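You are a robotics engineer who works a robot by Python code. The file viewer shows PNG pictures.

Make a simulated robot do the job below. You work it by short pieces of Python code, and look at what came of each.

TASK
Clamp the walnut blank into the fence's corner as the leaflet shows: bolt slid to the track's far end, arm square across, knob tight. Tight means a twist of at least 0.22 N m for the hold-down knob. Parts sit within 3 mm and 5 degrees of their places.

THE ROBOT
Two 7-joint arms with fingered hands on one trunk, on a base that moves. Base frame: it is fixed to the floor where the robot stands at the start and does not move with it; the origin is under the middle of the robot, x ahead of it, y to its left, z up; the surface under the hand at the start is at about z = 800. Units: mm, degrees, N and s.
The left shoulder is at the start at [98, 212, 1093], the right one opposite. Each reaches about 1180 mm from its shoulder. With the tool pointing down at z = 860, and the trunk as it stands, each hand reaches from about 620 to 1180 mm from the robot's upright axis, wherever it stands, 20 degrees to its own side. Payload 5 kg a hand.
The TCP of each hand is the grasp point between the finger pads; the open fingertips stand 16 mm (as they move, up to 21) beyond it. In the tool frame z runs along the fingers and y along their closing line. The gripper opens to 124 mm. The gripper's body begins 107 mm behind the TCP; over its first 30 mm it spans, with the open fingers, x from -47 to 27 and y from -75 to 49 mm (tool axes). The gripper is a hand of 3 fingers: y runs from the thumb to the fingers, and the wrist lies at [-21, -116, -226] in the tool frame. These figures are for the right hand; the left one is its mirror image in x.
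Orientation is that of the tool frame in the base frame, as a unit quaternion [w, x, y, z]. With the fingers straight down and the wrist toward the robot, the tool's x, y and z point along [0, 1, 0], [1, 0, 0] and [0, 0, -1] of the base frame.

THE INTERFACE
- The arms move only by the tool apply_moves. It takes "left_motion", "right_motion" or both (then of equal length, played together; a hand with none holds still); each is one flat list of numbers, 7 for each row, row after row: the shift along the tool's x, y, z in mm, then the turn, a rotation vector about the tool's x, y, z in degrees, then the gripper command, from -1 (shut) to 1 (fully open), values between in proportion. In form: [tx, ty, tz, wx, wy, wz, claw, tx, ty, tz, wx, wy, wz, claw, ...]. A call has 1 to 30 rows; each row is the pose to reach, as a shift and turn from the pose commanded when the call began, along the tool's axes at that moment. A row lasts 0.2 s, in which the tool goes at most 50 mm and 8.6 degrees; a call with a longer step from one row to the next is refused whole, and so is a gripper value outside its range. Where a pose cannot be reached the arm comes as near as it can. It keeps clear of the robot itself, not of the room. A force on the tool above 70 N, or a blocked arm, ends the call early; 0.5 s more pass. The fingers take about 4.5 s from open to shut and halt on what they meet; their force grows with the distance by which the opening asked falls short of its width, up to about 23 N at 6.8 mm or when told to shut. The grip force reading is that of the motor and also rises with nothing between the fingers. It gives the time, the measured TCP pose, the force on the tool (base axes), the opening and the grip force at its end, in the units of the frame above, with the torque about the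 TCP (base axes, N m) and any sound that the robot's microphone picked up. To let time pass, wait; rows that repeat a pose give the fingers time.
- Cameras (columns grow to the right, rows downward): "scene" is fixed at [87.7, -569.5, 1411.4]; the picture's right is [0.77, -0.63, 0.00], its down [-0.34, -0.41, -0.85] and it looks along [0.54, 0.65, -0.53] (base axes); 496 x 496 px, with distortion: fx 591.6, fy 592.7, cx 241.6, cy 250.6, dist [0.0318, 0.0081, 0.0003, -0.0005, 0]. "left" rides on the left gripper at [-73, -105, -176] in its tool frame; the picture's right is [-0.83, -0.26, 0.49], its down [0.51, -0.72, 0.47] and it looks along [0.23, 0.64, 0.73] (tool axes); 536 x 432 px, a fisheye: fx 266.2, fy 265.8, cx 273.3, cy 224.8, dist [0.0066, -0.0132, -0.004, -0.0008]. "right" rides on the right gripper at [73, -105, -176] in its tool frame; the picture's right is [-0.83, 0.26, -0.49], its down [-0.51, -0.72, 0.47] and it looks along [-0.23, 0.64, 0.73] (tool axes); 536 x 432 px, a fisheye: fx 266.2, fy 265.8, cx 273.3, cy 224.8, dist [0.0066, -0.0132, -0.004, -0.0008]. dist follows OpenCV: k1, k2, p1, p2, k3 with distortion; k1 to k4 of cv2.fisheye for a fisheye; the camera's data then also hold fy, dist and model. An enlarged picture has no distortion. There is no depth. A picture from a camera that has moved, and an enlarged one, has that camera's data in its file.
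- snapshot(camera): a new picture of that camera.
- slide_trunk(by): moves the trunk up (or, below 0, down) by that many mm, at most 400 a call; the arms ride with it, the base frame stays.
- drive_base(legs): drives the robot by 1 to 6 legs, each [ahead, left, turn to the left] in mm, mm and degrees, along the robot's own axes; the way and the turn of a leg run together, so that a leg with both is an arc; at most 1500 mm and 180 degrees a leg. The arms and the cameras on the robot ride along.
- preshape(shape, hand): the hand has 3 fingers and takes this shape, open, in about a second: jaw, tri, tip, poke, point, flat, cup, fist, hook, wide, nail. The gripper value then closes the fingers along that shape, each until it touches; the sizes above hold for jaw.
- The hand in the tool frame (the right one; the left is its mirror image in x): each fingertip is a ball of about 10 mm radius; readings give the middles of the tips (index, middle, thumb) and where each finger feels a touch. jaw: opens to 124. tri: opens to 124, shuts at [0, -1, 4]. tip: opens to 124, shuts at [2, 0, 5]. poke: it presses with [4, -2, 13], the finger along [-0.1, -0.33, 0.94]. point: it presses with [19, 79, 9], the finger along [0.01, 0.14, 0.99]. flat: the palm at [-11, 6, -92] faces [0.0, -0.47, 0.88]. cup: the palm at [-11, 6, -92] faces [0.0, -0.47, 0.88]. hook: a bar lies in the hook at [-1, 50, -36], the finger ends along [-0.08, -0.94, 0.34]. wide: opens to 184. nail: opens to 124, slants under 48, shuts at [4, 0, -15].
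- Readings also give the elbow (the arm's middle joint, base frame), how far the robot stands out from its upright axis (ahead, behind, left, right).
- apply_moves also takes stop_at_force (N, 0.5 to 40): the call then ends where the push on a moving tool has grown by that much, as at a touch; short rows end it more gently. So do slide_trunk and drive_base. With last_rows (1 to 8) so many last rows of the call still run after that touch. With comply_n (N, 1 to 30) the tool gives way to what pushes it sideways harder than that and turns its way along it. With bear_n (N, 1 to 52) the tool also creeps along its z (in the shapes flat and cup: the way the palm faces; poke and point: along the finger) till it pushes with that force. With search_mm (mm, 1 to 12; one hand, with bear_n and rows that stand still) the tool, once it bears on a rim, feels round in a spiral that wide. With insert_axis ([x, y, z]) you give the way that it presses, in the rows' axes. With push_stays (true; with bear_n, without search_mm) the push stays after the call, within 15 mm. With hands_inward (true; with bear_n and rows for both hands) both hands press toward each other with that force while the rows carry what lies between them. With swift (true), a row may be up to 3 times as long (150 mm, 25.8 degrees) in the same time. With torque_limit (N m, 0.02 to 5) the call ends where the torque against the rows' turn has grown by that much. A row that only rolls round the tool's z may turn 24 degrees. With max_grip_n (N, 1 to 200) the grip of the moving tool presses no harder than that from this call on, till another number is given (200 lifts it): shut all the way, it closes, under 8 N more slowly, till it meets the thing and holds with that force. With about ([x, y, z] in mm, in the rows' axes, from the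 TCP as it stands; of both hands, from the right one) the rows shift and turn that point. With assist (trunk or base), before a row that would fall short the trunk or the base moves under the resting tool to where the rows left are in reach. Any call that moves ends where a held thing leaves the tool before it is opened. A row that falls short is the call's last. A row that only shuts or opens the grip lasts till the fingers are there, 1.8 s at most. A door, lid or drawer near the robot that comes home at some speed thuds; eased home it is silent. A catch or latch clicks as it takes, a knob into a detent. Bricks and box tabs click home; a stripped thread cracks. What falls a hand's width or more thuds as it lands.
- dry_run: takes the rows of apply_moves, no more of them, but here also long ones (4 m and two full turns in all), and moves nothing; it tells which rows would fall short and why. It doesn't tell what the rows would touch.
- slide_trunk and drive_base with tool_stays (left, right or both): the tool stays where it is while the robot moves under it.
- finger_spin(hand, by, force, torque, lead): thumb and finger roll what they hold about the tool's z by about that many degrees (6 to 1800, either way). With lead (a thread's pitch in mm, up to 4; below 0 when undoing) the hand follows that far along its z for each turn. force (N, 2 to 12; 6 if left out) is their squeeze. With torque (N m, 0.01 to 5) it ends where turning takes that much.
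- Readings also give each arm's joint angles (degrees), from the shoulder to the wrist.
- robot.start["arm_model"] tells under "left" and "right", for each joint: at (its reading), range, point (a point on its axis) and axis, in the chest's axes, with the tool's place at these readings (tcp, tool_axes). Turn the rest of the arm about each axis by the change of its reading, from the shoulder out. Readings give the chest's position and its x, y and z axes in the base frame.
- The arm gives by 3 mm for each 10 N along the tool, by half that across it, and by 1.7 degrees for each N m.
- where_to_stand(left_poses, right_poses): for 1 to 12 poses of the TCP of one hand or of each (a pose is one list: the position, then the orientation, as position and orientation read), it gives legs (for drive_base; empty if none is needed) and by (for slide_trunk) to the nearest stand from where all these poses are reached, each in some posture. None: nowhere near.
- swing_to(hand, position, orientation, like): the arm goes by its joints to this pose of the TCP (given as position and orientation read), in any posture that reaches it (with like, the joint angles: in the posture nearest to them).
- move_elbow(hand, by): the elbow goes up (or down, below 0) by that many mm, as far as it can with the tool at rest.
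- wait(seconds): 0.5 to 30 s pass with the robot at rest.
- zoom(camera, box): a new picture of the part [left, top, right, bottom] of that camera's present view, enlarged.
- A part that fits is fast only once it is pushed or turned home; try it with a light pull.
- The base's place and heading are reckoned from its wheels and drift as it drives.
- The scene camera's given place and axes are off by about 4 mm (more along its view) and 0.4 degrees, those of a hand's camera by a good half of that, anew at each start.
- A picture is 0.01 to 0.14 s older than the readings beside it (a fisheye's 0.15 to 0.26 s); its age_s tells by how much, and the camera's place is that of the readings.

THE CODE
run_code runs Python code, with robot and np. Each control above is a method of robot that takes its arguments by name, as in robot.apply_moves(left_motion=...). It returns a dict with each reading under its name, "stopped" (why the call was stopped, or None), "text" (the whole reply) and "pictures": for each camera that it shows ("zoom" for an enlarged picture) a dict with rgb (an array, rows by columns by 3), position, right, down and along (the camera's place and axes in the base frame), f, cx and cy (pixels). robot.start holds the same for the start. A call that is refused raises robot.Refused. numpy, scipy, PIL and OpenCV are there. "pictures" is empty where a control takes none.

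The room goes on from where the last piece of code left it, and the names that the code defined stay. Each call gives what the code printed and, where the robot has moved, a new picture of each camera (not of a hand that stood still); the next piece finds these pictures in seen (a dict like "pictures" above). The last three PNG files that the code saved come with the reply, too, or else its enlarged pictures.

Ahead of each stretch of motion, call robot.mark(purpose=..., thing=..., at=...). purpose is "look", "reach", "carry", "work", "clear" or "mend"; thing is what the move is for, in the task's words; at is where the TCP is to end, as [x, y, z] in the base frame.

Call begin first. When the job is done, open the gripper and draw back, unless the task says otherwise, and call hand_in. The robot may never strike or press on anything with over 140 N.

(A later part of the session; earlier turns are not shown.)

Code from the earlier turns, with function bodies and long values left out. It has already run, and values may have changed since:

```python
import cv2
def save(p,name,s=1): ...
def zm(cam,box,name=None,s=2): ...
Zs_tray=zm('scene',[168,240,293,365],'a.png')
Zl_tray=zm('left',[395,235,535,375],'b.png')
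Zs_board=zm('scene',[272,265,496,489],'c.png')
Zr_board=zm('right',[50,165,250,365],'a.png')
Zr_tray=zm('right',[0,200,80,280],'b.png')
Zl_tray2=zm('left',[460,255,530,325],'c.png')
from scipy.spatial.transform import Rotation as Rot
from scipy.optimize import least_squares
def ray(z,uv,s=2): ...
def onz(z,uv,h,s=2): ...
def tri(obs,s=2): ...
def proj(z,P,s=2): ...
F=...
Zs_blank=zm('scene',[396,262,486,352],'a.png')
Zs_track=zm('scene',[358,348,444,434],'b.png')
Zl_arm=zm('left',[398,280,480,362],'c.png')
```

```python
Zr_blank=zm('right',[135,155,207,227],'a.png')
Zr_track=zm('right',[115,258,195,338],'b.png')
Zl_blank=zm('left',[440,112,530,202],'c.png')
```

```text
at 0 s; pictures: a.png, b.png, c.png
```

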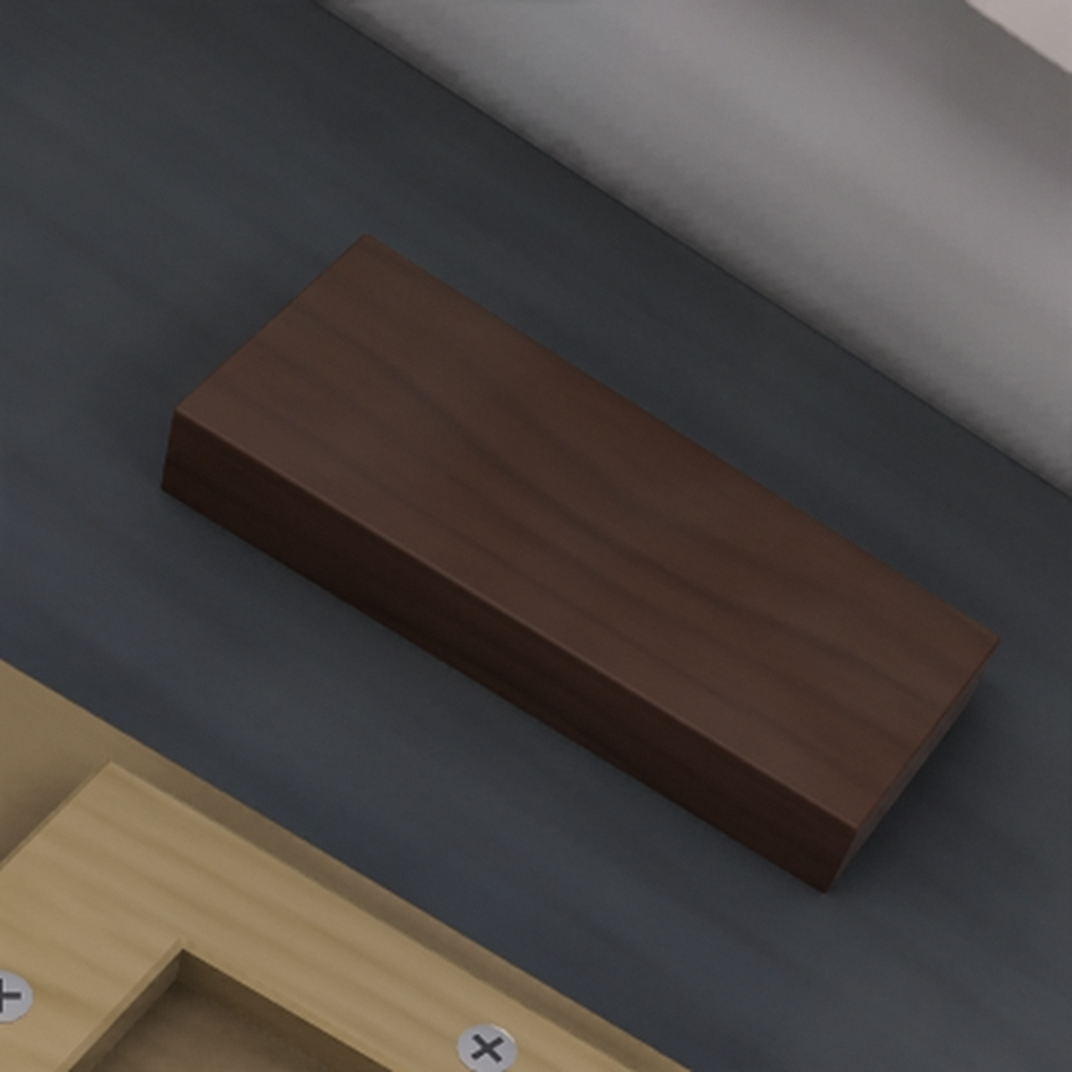

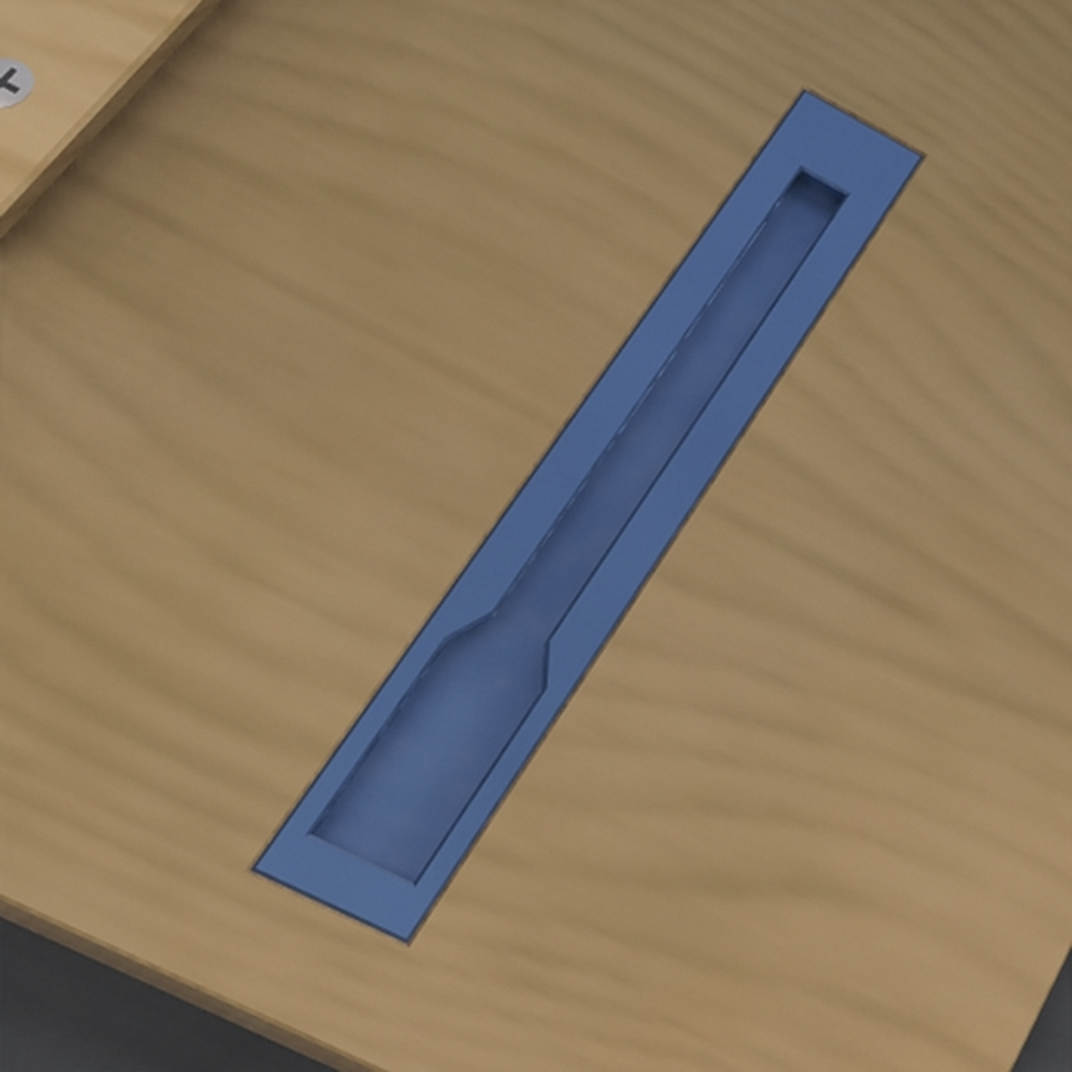

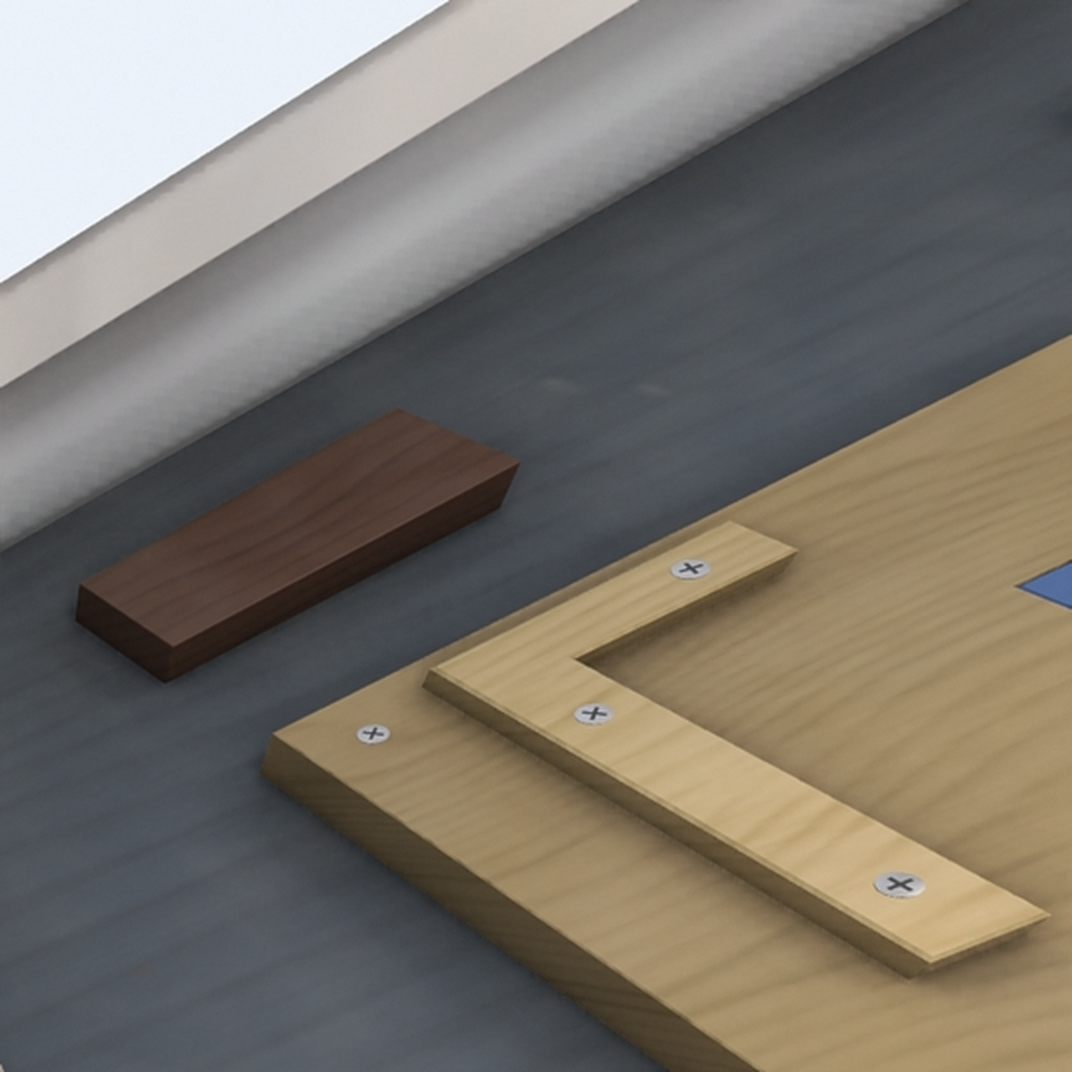

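```python
for z in (Zs_tray,Zs_board,Zs_blank,Zs_track): z['cam']='scene'; z['grp']='s'
for z in (Zl_tray,Zl_tray2,Zl_arm,Zl_blank): z['cam']='left'; z['grp']='l0'
for z in (Zr_board,Zr_tray,Zr_blank,Zr_track): z['cam']='right'; z['grp']='r0'
F['scr_fl']+=[(Zl_blank,(373,733))]
F['f1']+=[(Zl_blank,(899,884))]
F['f2']+=[(Zl_blank,(593,713))]
F['f3']=[(Zl_blank,(690,568)),(Zs_blank,(320,746)),(Zr_blank,(487,1047))]
F['fcorner']=[(Zs_blank,(41,633)),(Zr_blank,(183,948))]
F['b_nl']=[(Zs_blank,(93,300)),(Zr_blank,(175,409)),(Zl_blank,(173,647))]
F['b_fl']=[(Zs_blank,(300,185)),(Zr_blank,(366,233)),(Zl_blank,(80,585))]
F['b_nr']=[(Zs_blank,(765,688)),(Zr_blank,(855,828)),(Zl_blank,(520,463))]
F['b_fr']=[(Zr_blank,(1000,639)),(Zl_blank,(397,407))]
F['bb_nl']=[(Zs_blank,(75,410)),(Zr_blank,(162,488)),(Zl_blank,(165,683))]
F['bb_nr']=[(Zs_blank,(738,804)),(Zr_blank,(826,893)),(Zl_blank,(500,507))]
F['t_nl']=[(Zs_track,(27,692)),(Zr_track,(252,869))]
F['t_nr']=[(Zs_track,(187,823)),(Zr_track,(409,943))]
F['t_fr']=[(Zs_track,(973,286)),(Zr_track,(924,156))]
F['t_fl']=[(Zs_track,(811,177)),(Zr_track,(805,90)),(Zl_blank,(1017,586))]
F['s_nl']=[(Zs_track,(93,684)),(Zr_track,(308,833))]
F['s_nr']=[(Zs_track,(204,771)),(Zr_track,(416,885))]
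F['s_fl']=[(Zs_track,(794,255)),(Zr_track,(802,168))]
F['s_fr']=[(Zs_track,(855,296)),(Zr_track,(849,194))]
F['s_wl']=[(Zs_track,(273,566)),(Zr_track,(445,638))]
F['s_wr']=[(Zs_track,(386,650)),(Zr_track,(547,688))]
F['s_ml']=[(Zs_track,(330,562)),(Zr_track,(494,610))]
F['s_mr']=[(Zs_track,(396,607)),(Zr_track,(549,641))]
F['h_nl']=[(Zs_tray,(280,217)),(Zl_arm,(463,483))]
F['h_fl']=[(Zs_tray,(314,202)),(Zl_arm,(426,431))]
F['h_fr']=[(Zs_tray,(338,219)),(Zl_arm,(479,412))]
F['h_nr']=[(Zs_tray,(303,234)),(Zl_arm,(516,464))]
F['tray_scr']=[(Zr_tray,(241,304)),(Zl_arm,(483,329))]
LEVEL=[['scr_nl','scr_fl','scr_nr'],['f1','f2','f3'],['t_nl','t_nr','t_fr','t_fl'],['b_nl','b_fl','b_nr','b_fr'],['s_nl','s_nr','s_fl','s_fr','s_wl','s_wr','s_ml','s_mr']]
CAMS=['scene','left','right']
CE={c:np.zeros(6) for c in CAMS}; GE={}
def campose(z,ce=None,ge=None):
    ce=CE if ce is None else ce; ge=GE if ge is None else ge
    R=np.stack([z['right'],z['down'],z['along']],1)
    e=ce[z['cam']]+ge.get(z.get('grp'),np.zeros(6))
    return z['position']+R@e[:3], R@Rot.from_rotvec(np.radians(e[3:])).as_matrix()
def cz(z):
    p,R=campose(z); d=dict(z); d.update(position=p,right=R[:,0],down=R[:,1],along=R[:,2]); return d
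KNOWN={}
def BA(verbose=True,gs=(0.3,0.05)):
    global CE,GE,PT
    names=list(F); grps=sorted({z['grp'] for o in F.values() for z,_ in o}-{'s'})
    P0=np.array([tri([(cz(z),uv) for z,uv in F[k]])[0] if len(F[k])>1 else KNOWN[k][0] for k in names])
    x0=np.r_[np.concatenate([CE[c] for c in CAMS]),np.zeros(6*len(grps)),P0.ravel()]
    def un(x):
        ce={c:x[6*i:6*i+6] for i,c in enumerate(CAMS)}
        ge={g:x[18+6*i:24+6*i] for i,g in enumerate(grps)}
        return ce,ge,dict(zip(names,x[18+6*len(grps):].reshape(-1,3)))
    def res(x,det=False):
        ce,ge,pt=un(x); r=[];cache={};D={}
        for k in names:
            for z,uv in F[k]:
                if id(z) not in cache: cache[id(z)]=campose(z,ce,ge)
                p,R=cache[id(z)]; q=(pt[k]-p)@R
                u=np.array([(q[0]/q[2]*z['f']+z['cx']+.5)*2-.5,(q[1]/q[2]*z['f']+z['cy']+.5)*2-.5])-uv
                r+=list(u/1.5); D.setdefault(k,[]).append(round(float(np.linalg.norm(u)),1))
        for L in LEVEL:
            h=np.array([pt[k][2] for k in L]); r+=list((h-h.mean())/0.1)
        for k,(p,sg) in KNOWN.items():
            r+=list((pt[k]-p)/sg)
        r+=list(ce['scene']/[3,3,5,.3,.3,.3])
        for c in ('left','right'): r+=list(ce[c]/[1.7,1.7,2.8,.17,.17,.17])
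        for g in grps: r+=list(ge[g]/np.repeat(gs,3))
        return D if det else np.array(r)
    s=least_squares(res,x0,loss='soft_l1',f_scale=2)
    CE,GE,PT=un(s.x); D=res(s.x,True)
    cov=np.linalg.inv(s.jac.T@s.jac); sd=np.sqrt(np.diag(cov)); _,_,SD=un(sd)
    for c in CAMS: print(c,CE[c])
    for g in grps: print(g,GE[g])
    if verbose:
        for k in names:
            if verbose is True or k in verbose: print(k,PT[k],SD[k],D[k])
BA()
Q0=[0,.7071,.7071,0]
def Ryaw(a,tilt=0):
    return Rot.from_euler('z',a,degrees=True)*Rot.from_matrix(np.array([[0,1,0],[1,0,0],[0,0,-1.]]))*Rot.from_euler('x',tilt,degrees=True)
def quat(R): q=R.as_quat(); return [float(q[3]),float(q[0]),float(q[1]),float(q[2])]
def pose(p,R): return [float(a) for a in p]+quat(R)
for h in ('left','right'):
    for nm,p,a in [('blank',(850,-167,810),0),('place',(678,-200,835),90 if h=='right' else -90),('bolt',(575,46,850),0),('arm',(577,120,835),0),('knob',(571,-12,830),0),('pocket',(580,-252,865),0),('end',(686,-256,870),0)]:
        r=robot.where_to_stand(**{h+'_poses':[pose(p,Ryaw(a))]}); print(h,nm,r['text'])
```

```text
scene [-2.31  3.58  2.81  0.21 -0.03  0.04]
left [-0.28 -0.7  -1.03  0.15 -0.   -0.04]
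right [ 0.26 -0.38  0.14 -0.05 -0.09 -0.15]
l0 [-0.01 -0.02 -0.01  0.01 -0.   -0.  ]
r0 [ 0.01 -0.01  0.   -0.   -0.01 -0.01]
scr_nl [ 565.7  -107.47  820.25] [1.8  1.46 3.14] [0.6, 0.4, 0.4, 0.3]
scr_fl [ 750.5  -114.62  820.24] [2.4  1.54 3.15] [0.4, 0.6, 0.5]
scr_nr [ 557.07 -332.53  820.24] [1.83 1.98 3.14] [0.2, 0.2]
f1 [ 636.82 -144.51  830.01] [1.98 1.51 3.1 ] [0.2, 0.6, 0.5]
f2 [ 717.35 -147.49  830.02] [2.25 1.55 3.1 ] [0.3, 0.3, 0.7]
f3 [ 745.39 -202.15  830.01] [2.36 1.64 3.1 ] [0.7, 0.6, 0.2]
fcorner [ 736.78 -161.61  829.1 ] [2.35 1.57 3.18] [0.0, 0.0]
t_nl [ 557.72 -238.55  819.52] [1.76 1.67 3.14] [0.4, 0.4]
t_nr [ 556.7  -262.73  819.51] [1.76 1.73 3.14] [0.2, 0.2]
t_fr [ 697.28 -268.04  819.51] [2.2  1.8  3.14] [0.2, 0.2]
t_fl [ 698.21 -243.93  819.51] [2.2  1.73 3.15] [0.6, 1.4, 0.8]
b_nl [ 823.52 -106.32  816.81] [2.68 1.58 3.21] [1.3, 0.9, 0.6]
b_fl [ 873.63 -107.86  816.84] [2.92 1.63 3.21] [1.1, 0.4, 2.0]
b_nr [ 819.68 -226.15  816.83] [2.69 1.76 3.2 ] [1.2, 1.0, 1.1]
bolt_top [573.69  46.16 862.99] [1.81 1.49 2.98] [1.5, 1.2, 0.7]
tray_nr [540.27 -47.96 800.62] [1.78 1.45 3.25] [0.5, 0.8, 1.2]
tray_fr [599.79 -50.1  800.29] [1.9  1.46 3.26] [0.1, 0.7, 0.6]
pk_nl [561.22  53.34 812.81] [1.83 1.55 3.25] [0.2, 0.5, 0.6]
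pk_fr [586.69  37.83 813.16] [1.88 1.52 3.24] [1.1, 1.0, 0.3]
pk_fl [586.91  53.04 812.21] [1.89 1.55 3.26] [1.4, 1.9, 1.4]
pk_nr [560.41  38.71 813.26] [1.82 1.52 3.23] [0.7, 1.2, 0.3]
b_fr [ 869.06 -228.14  816.84] [2.94 1.82 3.21] [0.3, 0.8]
bb_nl [ 823.88 -106.3   795.44] [2.72 1.59 3.34] [0.5, 0.6, 0.4]
bb_nr [ 819.67 -226.59  795.86] [2.72 1.78 3.31] [0.4, 0.4, 0.2]
s_nl [ 564.36 -242.5   819.68] [1.77 1.68 3.13] [0.6, 0.7]
s_nr [ 563.74 -259.18  819.72] [1.77 1.73 3.13] [1.3, 1.2]
s_fl [ 684.9  -250.98  819.68] [2.14 1.74 3.13] [0.8, 0.9]
s_fr [ 684.58 -260.1   819.69] [2.14 1.77 3.13] [0.8, 1.2]
s_wl [ 594.6  -243.73  819.68] [1.85 1.69 3.13] [0.7, 0.9]
s_wr [ 594.13 -260.5   819.7 ] [1.85 1.74 3.13] [0.9, 0.8]
s_ml [ 600.59 -247.52  819.65] [1.87 1.7  3.13] [2.3, 2.1]
s_mr [ 600.26 -257.02  819.71] [1.87 1.73 3.13] [1.4, 1.3]
h_nl [572.19 128.3  847.29] [1.85 1.7  3.16] [0.5, 0.4]
h_fl [581.43 128.11 847.46] [1.87 1.7  3.16] [0.5, 0.4]
h_fr [581.01 118.79 847.98] [1.87 1.67 3.15] [0.6, 0.5]
h_nr [571.81 119.19 847.76] [1.85 1.67 3.14] [0.2, 0.1]
tray_scr [598.7  100.49 801.9 ] [1.94 1.67 3.41] [0.1, 0.1]
left blank legs: []
by: 0.0
left place legs: []
by: 0.0
left bolt legs: []
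by: 0.0
left arm legs: []
by: 0.0
left knob legs: []
by: 0.0
left pocket legs: []
by: 0.0
left end legs: []
by: 0.0
right blank legs: []
by: 0.0
right place legs: []
by: 0.0
right bolt legs: []
by: 0.0
right arm legs: []
by: 0.0
right knob legs: []
by: 0.0
right pocket legs: []
by: 0.0
right end legs: []
by: 0.0
at 0 s; pictures: scene
```

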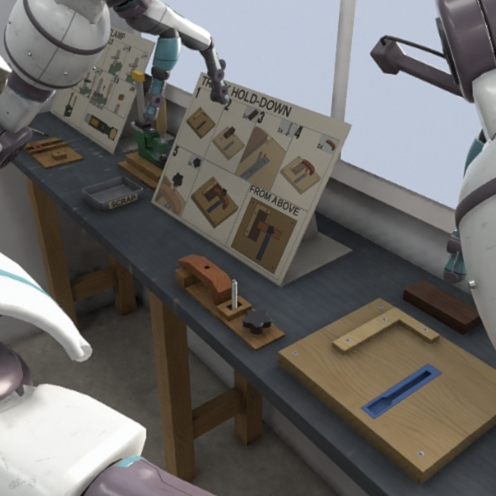

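```python
# wall / sill distance
Zs_w=zm('scene',[330,150,470,290],'a.png'); Zs_w['cam']='scene'; Zs_w['grp']='s'
print('table back edge',onz(cz(Zr_blank),(700,245),795.5),onz(cz(Zs_blank),(400,130),795.5))
for uv in [(965,0),(1072,72)]:
    o,d=ray(cz(Zr_blank),uv); print([o+d*(x-o[0])/d[0] for x in (920,960,1000,1050)])
def toR(q): return Rot.from_quat([q[1],q[2],q[3],q[0]])
ST=dict(robot.start)
CMD={h:[np.array(ST[h+'_position'],float),toR(ST[h+'_orientation']),1.0] for h in ('left','right')}
def G(w): return float(np.clip(w/62-1,-1,1))
def rel(h,p,R,g):
    p0,R0,_=CMD[h]
    return [float(a) for a in list(R0.inv().apply(np.asarray(p,float)-p0))+list((R0.inv()*R).as_rotvec(degrees=True))+[g]]
def dry(h,L):
    r=robot.dry_run(**{h+'_motion':sum([rel(h,p,R,1) for p,R in L],[])}); print(h,r['text']); return r
r=dry('right',[((846,-167,900),Ryaw(-2)),((846,-167,812),Ryaw(-2)),((846,-167,880),Ryaw(-2)),((670,-210,880),Ryaw(88)),((670,-210,835),Ryaw(88)),((675,-185,840),Ryaw(88,10)),((650,-300,1000),Ryaw(60))])
print(r.keys())
for h in ('left','right'):
  for a in (-2,):
    dry(h,[((575,46,950),Ryaw(a)),((575,46,850),Ryaw(a)),((575,46,920),Ryaw(a)),((579,-251,920),Ryaw(a)),((579,-251,860),Ryaw(a)),((681,-255,860),Ryaw(a)),((681,-255,930),Ryaw(a)),((577,123,930),Ryaw(a)),((577,123,840),Ryaw(a))])
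```

```text
table back edge [ 929.2  -143.13  795.5 ] [928.51 -92.03 795.5 ]
[array([ 920.  , -172.14,  891.3 ]), array([ 960.  , -163.69,  854.44]), array([1000.  , -155.23,  817.58]), array([1050.  , -144.67,  771.51])]
[array([ 920.  , -191.96,  890.85]), array([ 960.  , -185.42,  853.95]), array([1000.  , -178.88,  817.04]), array([1050.  , -170.7 ,  770.91])]
right right hand would fall short: row 4, 5, 6, 7 (row 4: joint 7 at its end (1 is at the shoulder); short by 90.0 mm and 45.0 degrees; another posture of the arm reaches the last pose; with assist the robot looks for a place from which the rows are in reach)
right fingertips at the last pose, as now bent (base frame): [[678.0, -235.0, 996.0], [700.0, -246.0, 995.0], [614.0, -363.0, 998.0]]
dict_keys(['stopped', 'text', 'right hand would fall short', 'right fingertips at the last pose, as now bent (base frame)', 'pictures'])
left every row is in reach
left fingertips at the last pose, as now bent (base frame): [[647.0, 112.0, 836.0], [648.0, 137.0, 835.0], [505.0, 126.0, 838.0]]
right every row is in reach
right fingertips at the last pose, as now bent (base frame): [[648.0, 129.0, 836.0], [649.0, 104.0, 835.0], [505.0, 125.0, 838.0]]
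at 0 s; pictures: scene, a.png
```

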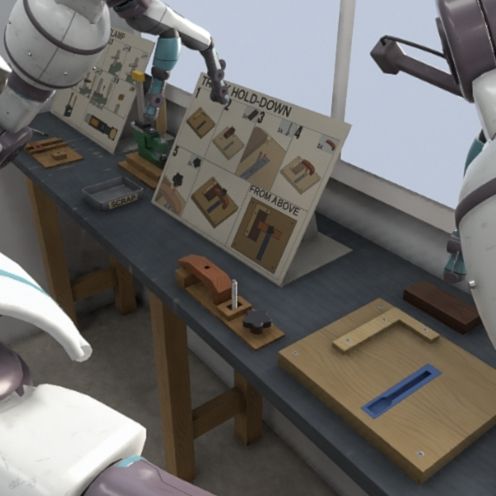

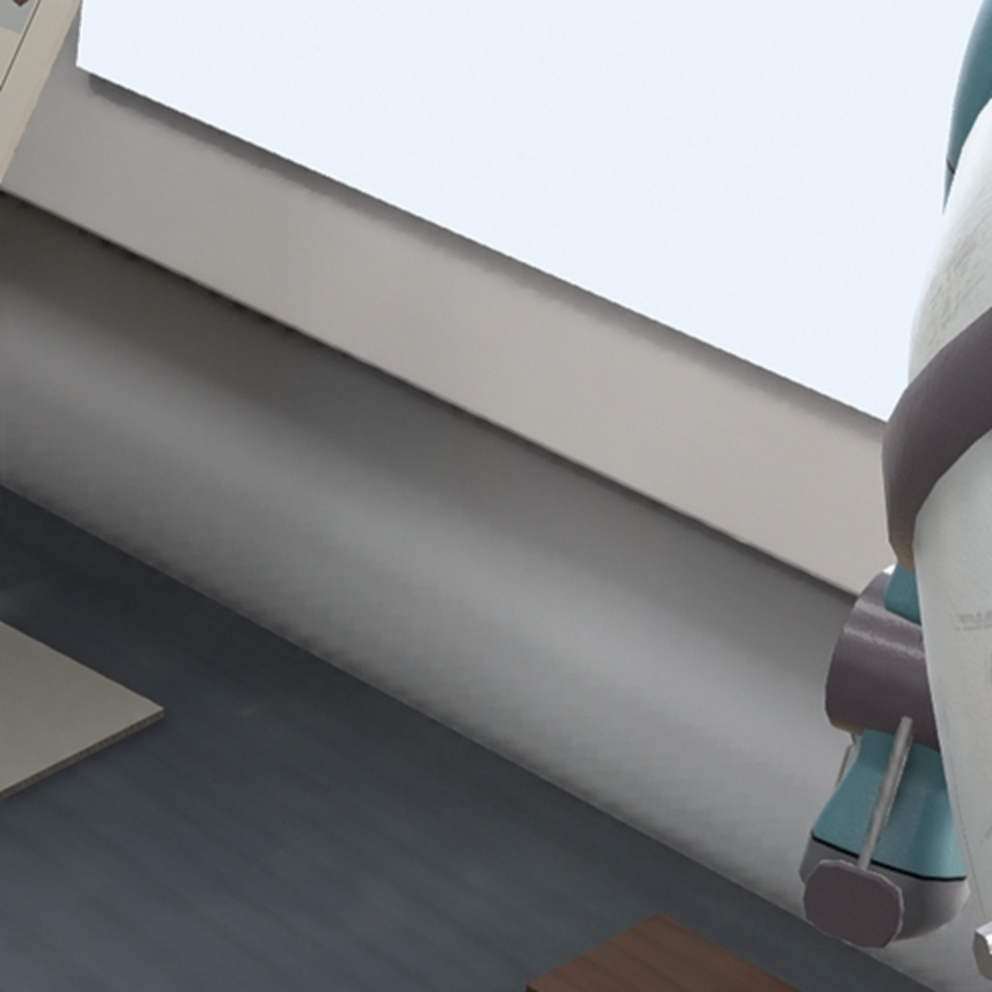

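```python
o,d=ray(cz(Zs_w),(850,597)); print([o+d*(x-o[0])/d[0] for x in (920,940,960,1000)])
dry('right',[((846,-167,900),Ryaw(-2)),((846,-167,812),Ryaw(-2)),((846,-167,880),Ryaw(-2)),((670,-210,880),Ryaw(-92)),((670,-210,835),Ryaw(-92)),((675,-185,840),Ryaw(-92,-10)),((650,-300,1000),Ryaw(-30))])
dry('left',[((600,100,1130),Ryaw(-2)),((650,-100,1100),Ryaw(-2)),((846,-167,900),Ryaw(-2)),((846,-167,812),Ryaw(-2)),((846,-167,880),Ryaw(-2)),((670,-210,880),Ryaw(-92)),((670,-210,835),Ryaw(-92)),((675,-185,840),Ryaw(-92,-10)),((575,46,950),Ryaw(-92)),((575,46,850),Ryaw(-92))])
AM=robot.start['arm_model']
def FK(h,q,st=None):
    st=st or ST; m=AM[h]
    C=np.array(st['chest axes']).T; c=np.array(st['chest position'])
    R=np.eye(3);t=np.zeros(3);pts=[]
    for a,pt,ax,qq in zip(m['at'],m['point'],m['axis'],q):
        pt=np.array(pt);ax=np.array(ax)/np.linalg.norm(ax)
        pts.append(c+C@(R@pt+t))
        Ri=Rot.from_rotvec(ax*np.radians(qq-a)).as_matrix()
        t=R@(pt-Ri@pt)+t; R=R@Ri
    return c+C@(R@np.array(m['tcp'])+t), Rot.from_matrix(C@R@np.array(m['tool_axes']).T), np.array(pts)
def IK(h,p,R,q0,w=0.02):
    lo,hi=np.array(AM[h]['range']).T
    q0=np.clip(q0,lo+.1,hi-.1)
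    def f(q):
        a,b,_=FK(h,q); return np.r_[a-p,3*(b*R.inv()).as_rotvec(degrees=True),w*(q-q0)]
    s=least_squares(f,q0,bounds=(lo,hi)); return s.x,np.linalg.norm(s.fun[:6])
for h in ('left','right'):
    print(FK(h,ST[h+'_joint angles'])[0],FK(h,ST[h+'_joint angles'])[2])
    q=np.array(ST[h+'_joint angles'])
    for p,a in [((846,-167,812),-2),((760,-190,880),-47),((670,-210,835),-92),((575,46,850),-92),((575,46,850),-2),((579,-251,860),-2),((681,-255,860),-2)]:
        q,e=IK(h,np.array(p),Ryaw(a),q); print(h,p,a,q.round(),round(e,1),FK(h,q)[2][3:].round().tolist())
# leaflet corners
for nm,obs in {'top right':[( 'scene',(351,125)),('left',(372,88))],'bottom right':[('scene',(281,286)),('left',(445,252))]}.items():
    rs=[]
    for c,uv in obs:
        p=robot.start['pictures'][c]; K=np.array([[p['f'],0,p['cx']],[0,p['fy'],p['cy']],[0,0,1]])
        pt=np.array([[uv]],float)
        n=(cv2.fisheye.undistortPoints(pt,K,p['dist']) if p['model']=='fisheye' else cv2.undistortPoints(pt,K,p['dist']))[0,0]
        z=dict(p);z.update(f=1,cx=0,cy=0); rs.append((z,n))
    print(nm,tri(rs,s=1))
```

```text
[array([ 920.  , -114.82,  892.83]), array([ 940.  , -103.96,  880.5 ]), array([960.  , -93.1 , 868.17]), array([1000.  ,  -71.37,  843.51])]
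right every row is in reach
right fingertips at the last pose, as now bent (base frame): [[716.0, -329.0, 996.0], [704.0, -351.0, 995.0], [588.0, -265.0, 998.0]]
left every row is in reach
left fingertips at the last pose, as now bent (base frame): [[563.0, -24.0, 846.0], [588.0, -25.0, 845.0], [577.0, 119.0, 848.0]]
[ 643.42  259.66 1086.7 ] [[  98.01  127.5  1092.59]
 [  98.01  211.3  1092.59]
 [ 182.33  322.05 1057.59]
 [ 403.34  569.67 1000.19]
 [ 464.38  488.39 1104.65]
 [ 527.67  280.8  1312.24]
 [ 560.81  280.84 1268.3 ]]
left (846, -167, 812) -2 [101.   7. -63.  85.  28. -92.  59.] 0.0 [[539.0, 235.0, 906.0], [622.0, 119.0, 937.0], [731.0, -142.0, 1037.0], [764.0, -143.0, 994.0]]
left (760, -190, 880) -47 [102.  12. -58.  96.  52. -83.  22.] 0.0 [[540.0, 278.0, 917.0], [613.0, 163.0, 969.0], [697.0, -91.0, 1105.0], [719.0, -115.0, 1062.0]]
left (670, -210, 835) -92 [ 96.  11. -56.  96.  74. -82. -21.] 0.0 [[523.0, 269.0, 877.0], [600.0, 155.0, 925.0], [695.0, -95.0, 1061.0], [694.0, -128.0, 1017.0]]
left (575, 46, 850) -92 [ 86.  40. -44. 123.  88. -86. -23.] 0.0 [[407.0, 502.0, 869.0], [492.0, 399.0, 928.0], [600.0, 161.0, 1076.0], [599.0, 128.0, 1032.0]]
left (575, 46, 850) -2 [  86.   33.  -52.  139.   35. -115.   69.] 0.0 [[433.0, 449.0, 845.0], [466.0, 325.0, 914.0], [460.0, 71.0, 1075.0], [493.0, 70.0, 1032.0]]
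left (579, -251, 860) -2 [ 106.    1.  -75.  113.   37. -115.   89.] 0.0 [[552.0, 183.0, 940.0], [546.0, 44.0, 981.0], [464.0, -226.0, 1085.0], [497.0, -227.0, 1042.0]]
left (681, -255, 860) -2 [ 109.    2.  -74.  101.   37. -105.   80.] 0.0 [[559.0, 195.0, 960.0], [585.0, 56.0, 994.0], [566.0, -230.0, 1085.0], [599.0, -231.0, 1042.0]]
[ 608.69 -332.99 1097.37] [[  98.01 -128.4  1092.59]
 [  98.01 -212.1  1092.59]
 [ 155.82 -340.84 1066.18]
 [ 316.71 -634.37 1028.59]
 [ 391.45 -559.53 1128.91]
 [ 492.92 -354.07 1323.  ]
 [ 526.05 -354.12 1279.05]]
right (846, -167, 812) -2 [  92.   38.  -50.  102. -142.   87. -132.] 0.0 [[438.0, -485.0, 892.0], [551.0, -400.0, 930.0], [730.0, -184.0, 1038.0], [763.0, -186.0, 994.0]]
right (760, -190, 880) -47 [ 112.   42.  -71.  112. -133.  115.  -78.] 0.0 [[469.0, -506.0, 1011.0], [554.0, -391.0, 1039.0], [665.0, -120.0, 1106.0], [688.0, -144.0, 1062.0]]
right (670, -210, 835) -92 [ 134.   40. -104.  113.  -98.  115.  -18.] 0.0 [[483.0, -495.0, 1140.0], [560.0, -374.0, 1115.0], [653.0, -94.0, 1061.0], [651.0, -127.0, 1017.0]]
right (575, 46, 850) -92 [ 135.   11. -101.  109.  -79.  115.    9.] 0.0 [[569.0, -272.0, 1161.0], [590.0, -130.0, 1136.0], [558.0, 162.0, 1076.0], [556.0, 129.0, 1032.0]]
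right (575, 46, 850) -2 [ 148.   24. -113.  133. -120.   81.  -64.] 0.0 [[522.0, -375.0, 1247.0], [525.0, -239.0, 1194.0], [459.0, 29.0, 1076.0], [492.0, 28.0, 1032.0]]
right (579, -251, 860) -2 [ 153.   72. -121.  142. -126.   70. -101.] 0.0 [[264.0, -658.0, 1157.0], [350.0, -542.0, 1135.0], [463.0, -268.0, 1086.0], [496.0, -269.0, 1042.0]]
right (681, -255, 860) -2 [ 151.   64. -120.  128. -122.   64. -105.] 0.0 [[319.0, -630.0, 1176.0], [419.0, -527.0, 1149.0], [565.0, -272.0, 1086.0], [598.0, -274.0, 1042.0]]
top right (array([ 837.28,   54.03, 1058.24]), array([2., 2.]))
bottom right (array([684.86,  51.16, 797.24]), array([3.12, 3.12]))
at 0 s; pictures: scene
```

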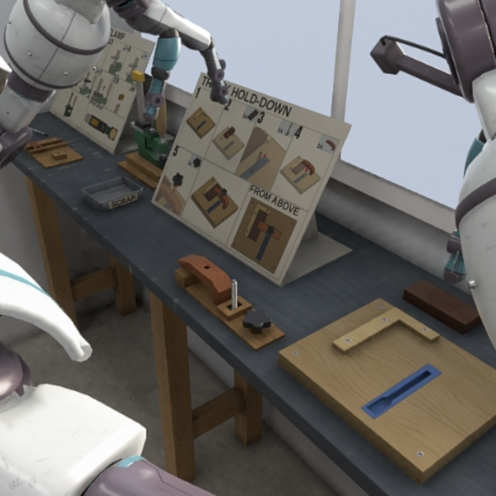

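```python
def Z(cam,box,name=None,grp=None):
    z=zm(cam,box,name); z['cam']=cam; z['grp']='s' if cam=='scene' else (grp or GRP[cam]); return z
GRP={'left':'l0','right':'r0'}
Zs_lh=Z('scene',[105,0,255,150],'a.png')
Zl_w=Z('left',[380,50,520,190],'b.png')
Zr_w=Z('right',[70,20,210,160],'c.png')
R=toR(ST['left_orientation']);p=np.array(ST['left_position'])
print(proj(cz(Zs_lh),p+R.apply(ST['left_fingertips'])))
```

```text
[[778.56 642.73]
 [720.15 624.58]
 [301.82 741.02]]
at 0 s; pictures: a.png, b.png, c.png
```

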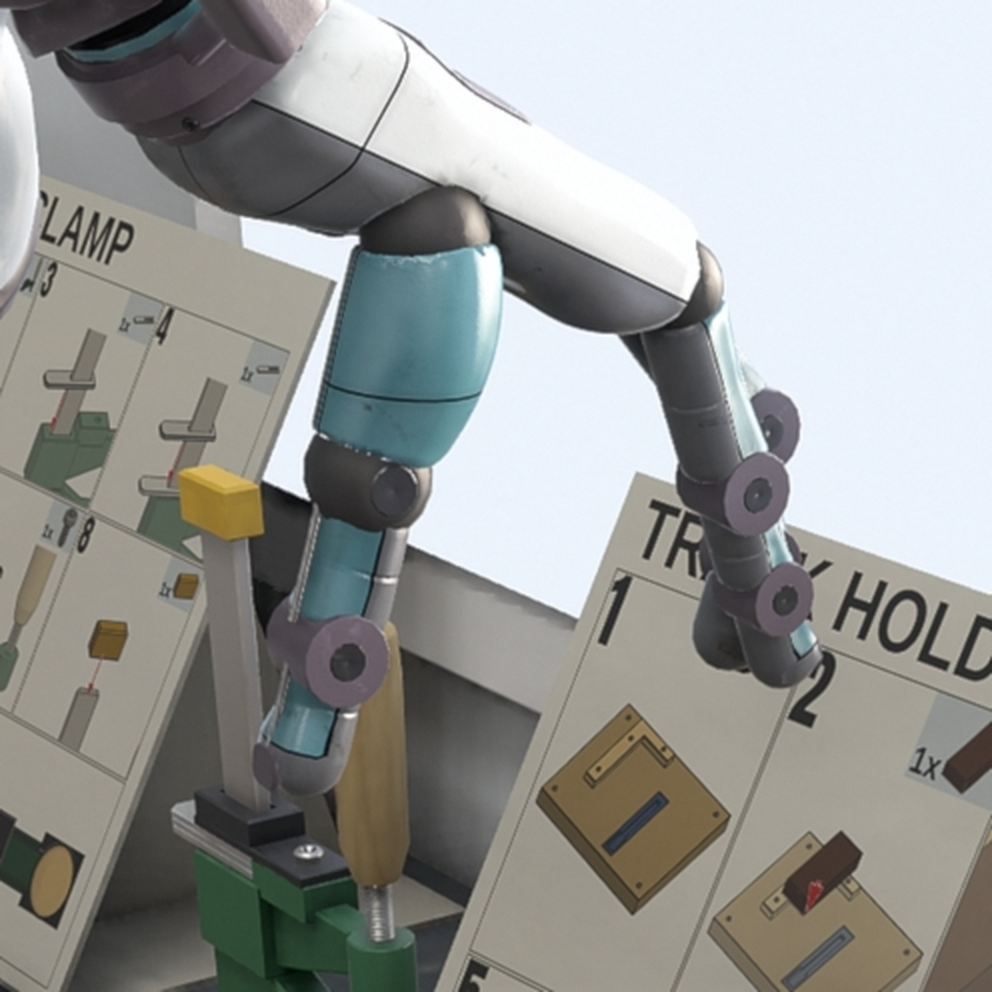

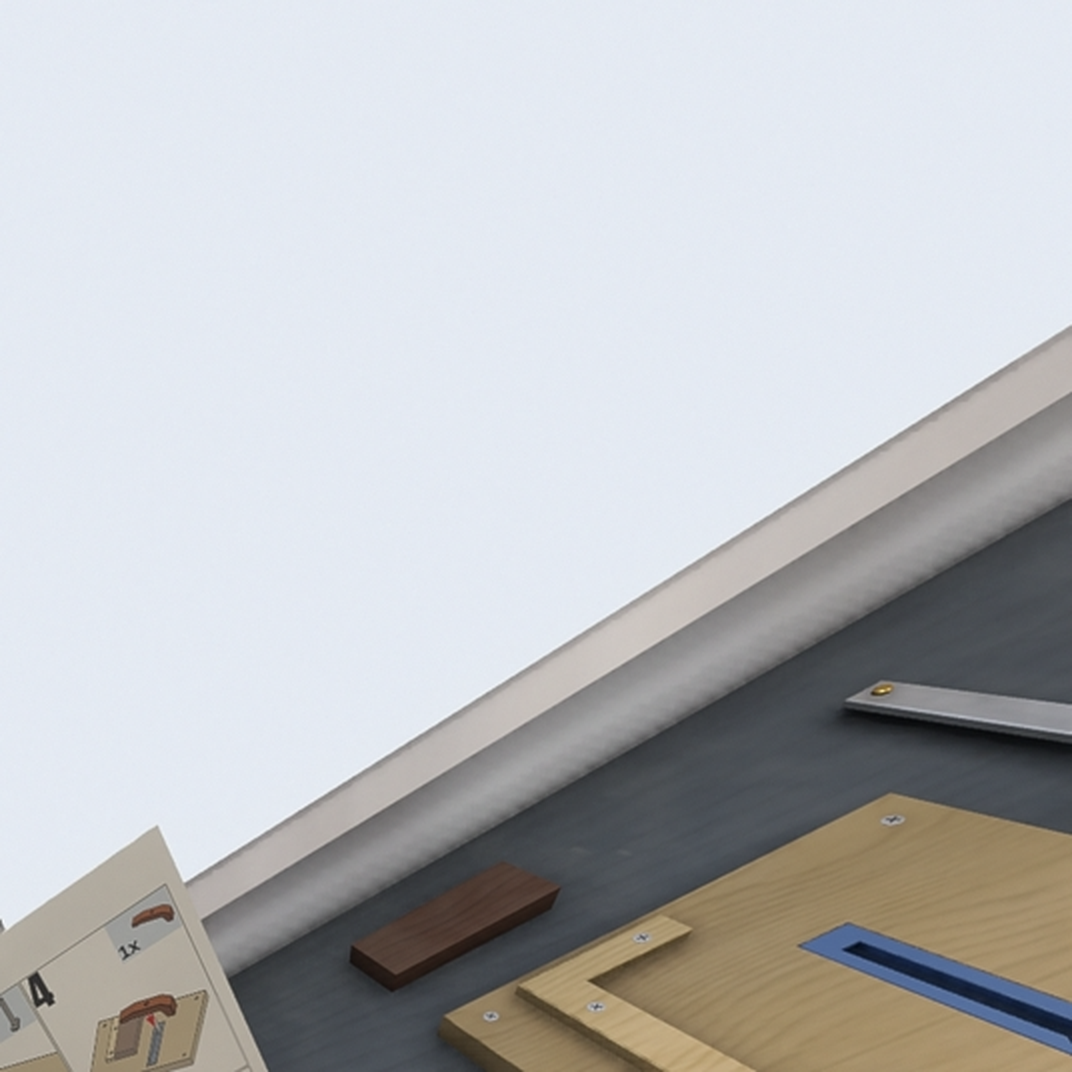

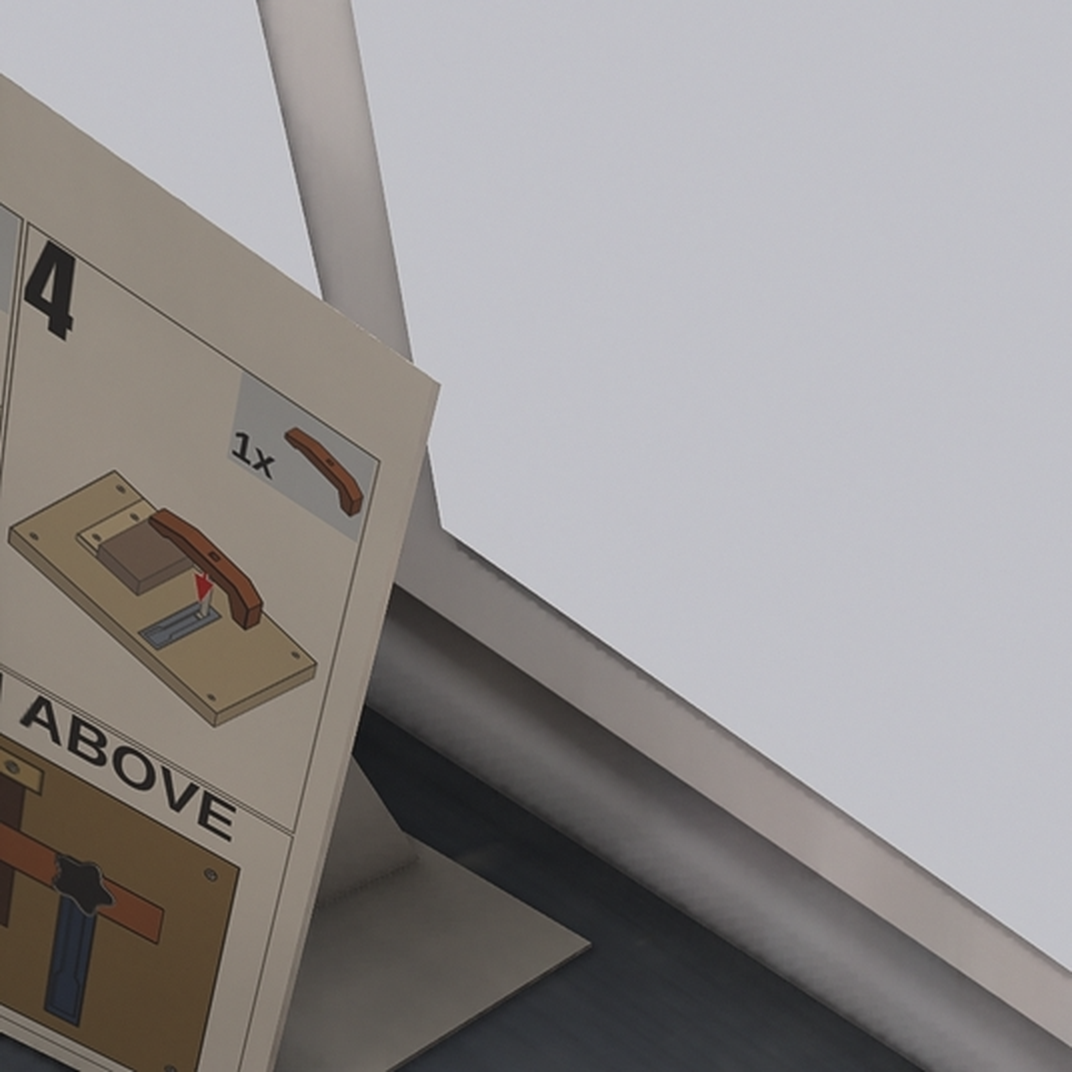

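```python
from scipy.interpolate import PchipInterpolator
from scipy.spatial.transform import Slerp
NG=[0]
def show(r,h):
    print('stopped:',r['stopped'],'t',r.get('time_s'))
    for k,v in r.items():
        if k.startswith(h) or k not in ST0KEYS: print('  ',k,v)
    print('   base',r.get('robot x, y, heading'),'chest',r.get('chest position'))
ST0KEYS=set(robot.start.keys())
def upd(r,hands):
    ST.update({k:v for k,v in r.items() if k!='pictures'})
    NG[0]+=1
    for h in ('left','right'): GRP[h]=h[0]+str(NG[0])
def meas(h): return np.array(ST[h+'_position'],float),toR(ST[h+'_orientation'])
def sync(h): CMD[h][0],CMD[h][1]=meas(h)
def path(h,W,v=42,w=7.5,n=None,ease=True):
    # W: waypoints (p,R,g); smooth curve through them
    W=[tuple(CMD[h])]+[(np.asarray(p,float),R,g) for p,R,g in W]
    P=np.array([a[0] for a in W]); Rs=Rot.concatenate([a[1] for a in W]); g=np.array([a[2] for a in W])
    d=[max(np.linalg.norm(P[i+1]-P[i])/v,np.degrees((Rs[i].inv()*Rs[i+1]).magnitude())/w,1e-3) for i in range(len(W)-1)]
    s=np.r_[0,np.cumsum(d)]; fp=PchipInterpolator(s,P); fr=Slerp(s,Rs)
    N=n or max(2,int(np.ceil(s[-1]))+(2 if ease else 0))
    while True:
        wt=np.ones(N)
        if ease and N>=4: wt[0]=wt[-1]=.4; wt[1]=wt[-2]=.8
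        t=np.minimum(np.cumsum(wt)/wt.sum()*s[-1],s[-1])
        pp=fp(t); rr=fr(t)
        dp=np.linalg.norm(np.diff(np.vstack([P[0],pp]),axis=0),axis=1).max()
        da=max(np.degrees(((Rs[0] if i==0 else rr[i-1]).inv()*rr[i]).magnitude()) for i in range(N))
        if dp<49 and da<8.4: break
        N+=1
    return [(pp[i],rr[i],float(np.interp(t[i],s,g))) for i in range(N)]
def run(h,rows,h2=None,rows2=None,quiet=False,**kw):
    a={h+'_motion':sum([rel(h,*x) for x in rows],[])}
    if h2: a[h2+'_motion']=sum([rel(h2,*x) for x in rows2],[])
    r=robot.apply_moves(**a,**kw); upd(r,[h])
    for hh,rw in ((h,rows),(h2,rows2)):
        if not hh: continue
        CMD[hh]=[np.array(rw[-1][0],float),rw[-1][1],rw[-1][2]]
        if r['stopped'] or 'bear_n' in kw or 'comply_n' in kw: sync(hh)
        if not quiet: show(r,hh); print('   cmd',CMD[hh][0],'err',meas(hh)[0]-CMD[hh][0],(meas(hh)[1]*CMD[hh][1].inv()).as_rotvec(degrees=True))
    return r
def tips(h):
    p,R=meas(h); return p+R.apply(ST[h+'_fingertips'])
robot.mark(purpose='reach',thing='walnut blank',at=[846,-165,816])
rows=path('right',[((740,-220,985),Ryaw(-2),G(82)),((812,-164,875),Ryaw(-2),G(76))])
print(len(rows))
r=run('right',rows); print(tips('right'))
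```

```text
11
stopped: None t 2.7
   right_position [812.5, -163.7, 871.8]
   right_orientation [0.001, 0.719, 0.696, -0.002]
   right_force [0.1, 0.4, 0.2]
   right_torque [0.0, 0.02, -0.01]
   right_opening 76.4
   right_grip_force 0.0
   right_shape jaw
   right_fingertips [[8.0, 48.0, 5.3], [-14.6, 47.3, 4.3], [0.6, -48.0, 3.5]]
   right_joint angles [99.5, 42.0, -54.6, 108.0, -135.3, 90.5, -127.1]
   right_elbow [443.2, -510.5, 944.5]
   right joints allow a turn about the tool's z of [310.0, -40.0]
   base [1.6, -0.1, -0.6] chest [81.6, -0.5, 1104.7]
   cmd [ 812. -164.  875.] err [ 0.5  0.3 -3.2] [-0.24  0.09  0.14]
[[ 860.73 -157.29  866.4 ]
 [ 859.29 -179.85  867.5 ]
 [ 764.54 -161.55  868.36]]
at 3 s; pictures: scene, right
```

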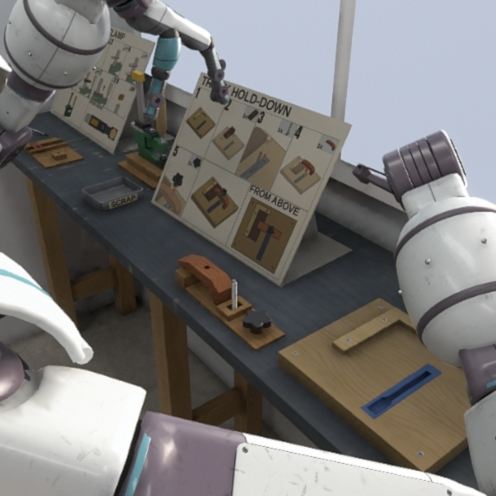

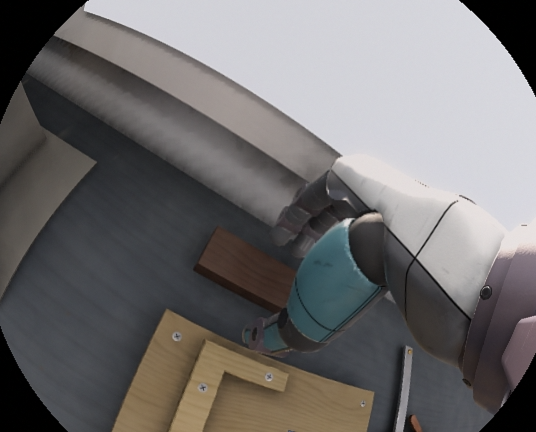

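```python
def tcp_from_cam(z,h):
    # tool pose from camera pose using the start relation
    z0=robot.start['pictures'][h]; R0=toR(robot.start[h+'_orientation']).as_matrix(); p0=np.array(robot.start[h+'_position'])
    C0=np.stack([z0['right'],z0['down'],z0['along']],1); C=np.stack([z['right'],z['down'],z['along']],1)
    R=C@C0.T@R0
    return z['position']-R@(R0.T@(z0['position']-p0)),Rot.from_matrix(R)
Zr1a=Z('right',[150,290,300,430],'a.png')
Zr1b=Z('right',[185,170,335,320],'b.png')
print(tcp_from_cam(Zr1a,'right')[0], r['pictures']['right']['position'],Zr1a['position'])
s=robot.snapshot(camera='left'); print(s.keys())
Zl1=Z('left',[405,45,525,165],'c.png')
```

```text
Traceback (most recent call last):
  File "code13", line 10, in <module>
    print(tcp_from_cam(Zr1a,'right')[0], r['pictures']['right']['position'],Zr1a['position'])
                                         ~~~~~~~~~~~~~^^^^^^^^^
KeyError: 'right'
at 3 s; pictures: a.png, b.png
```

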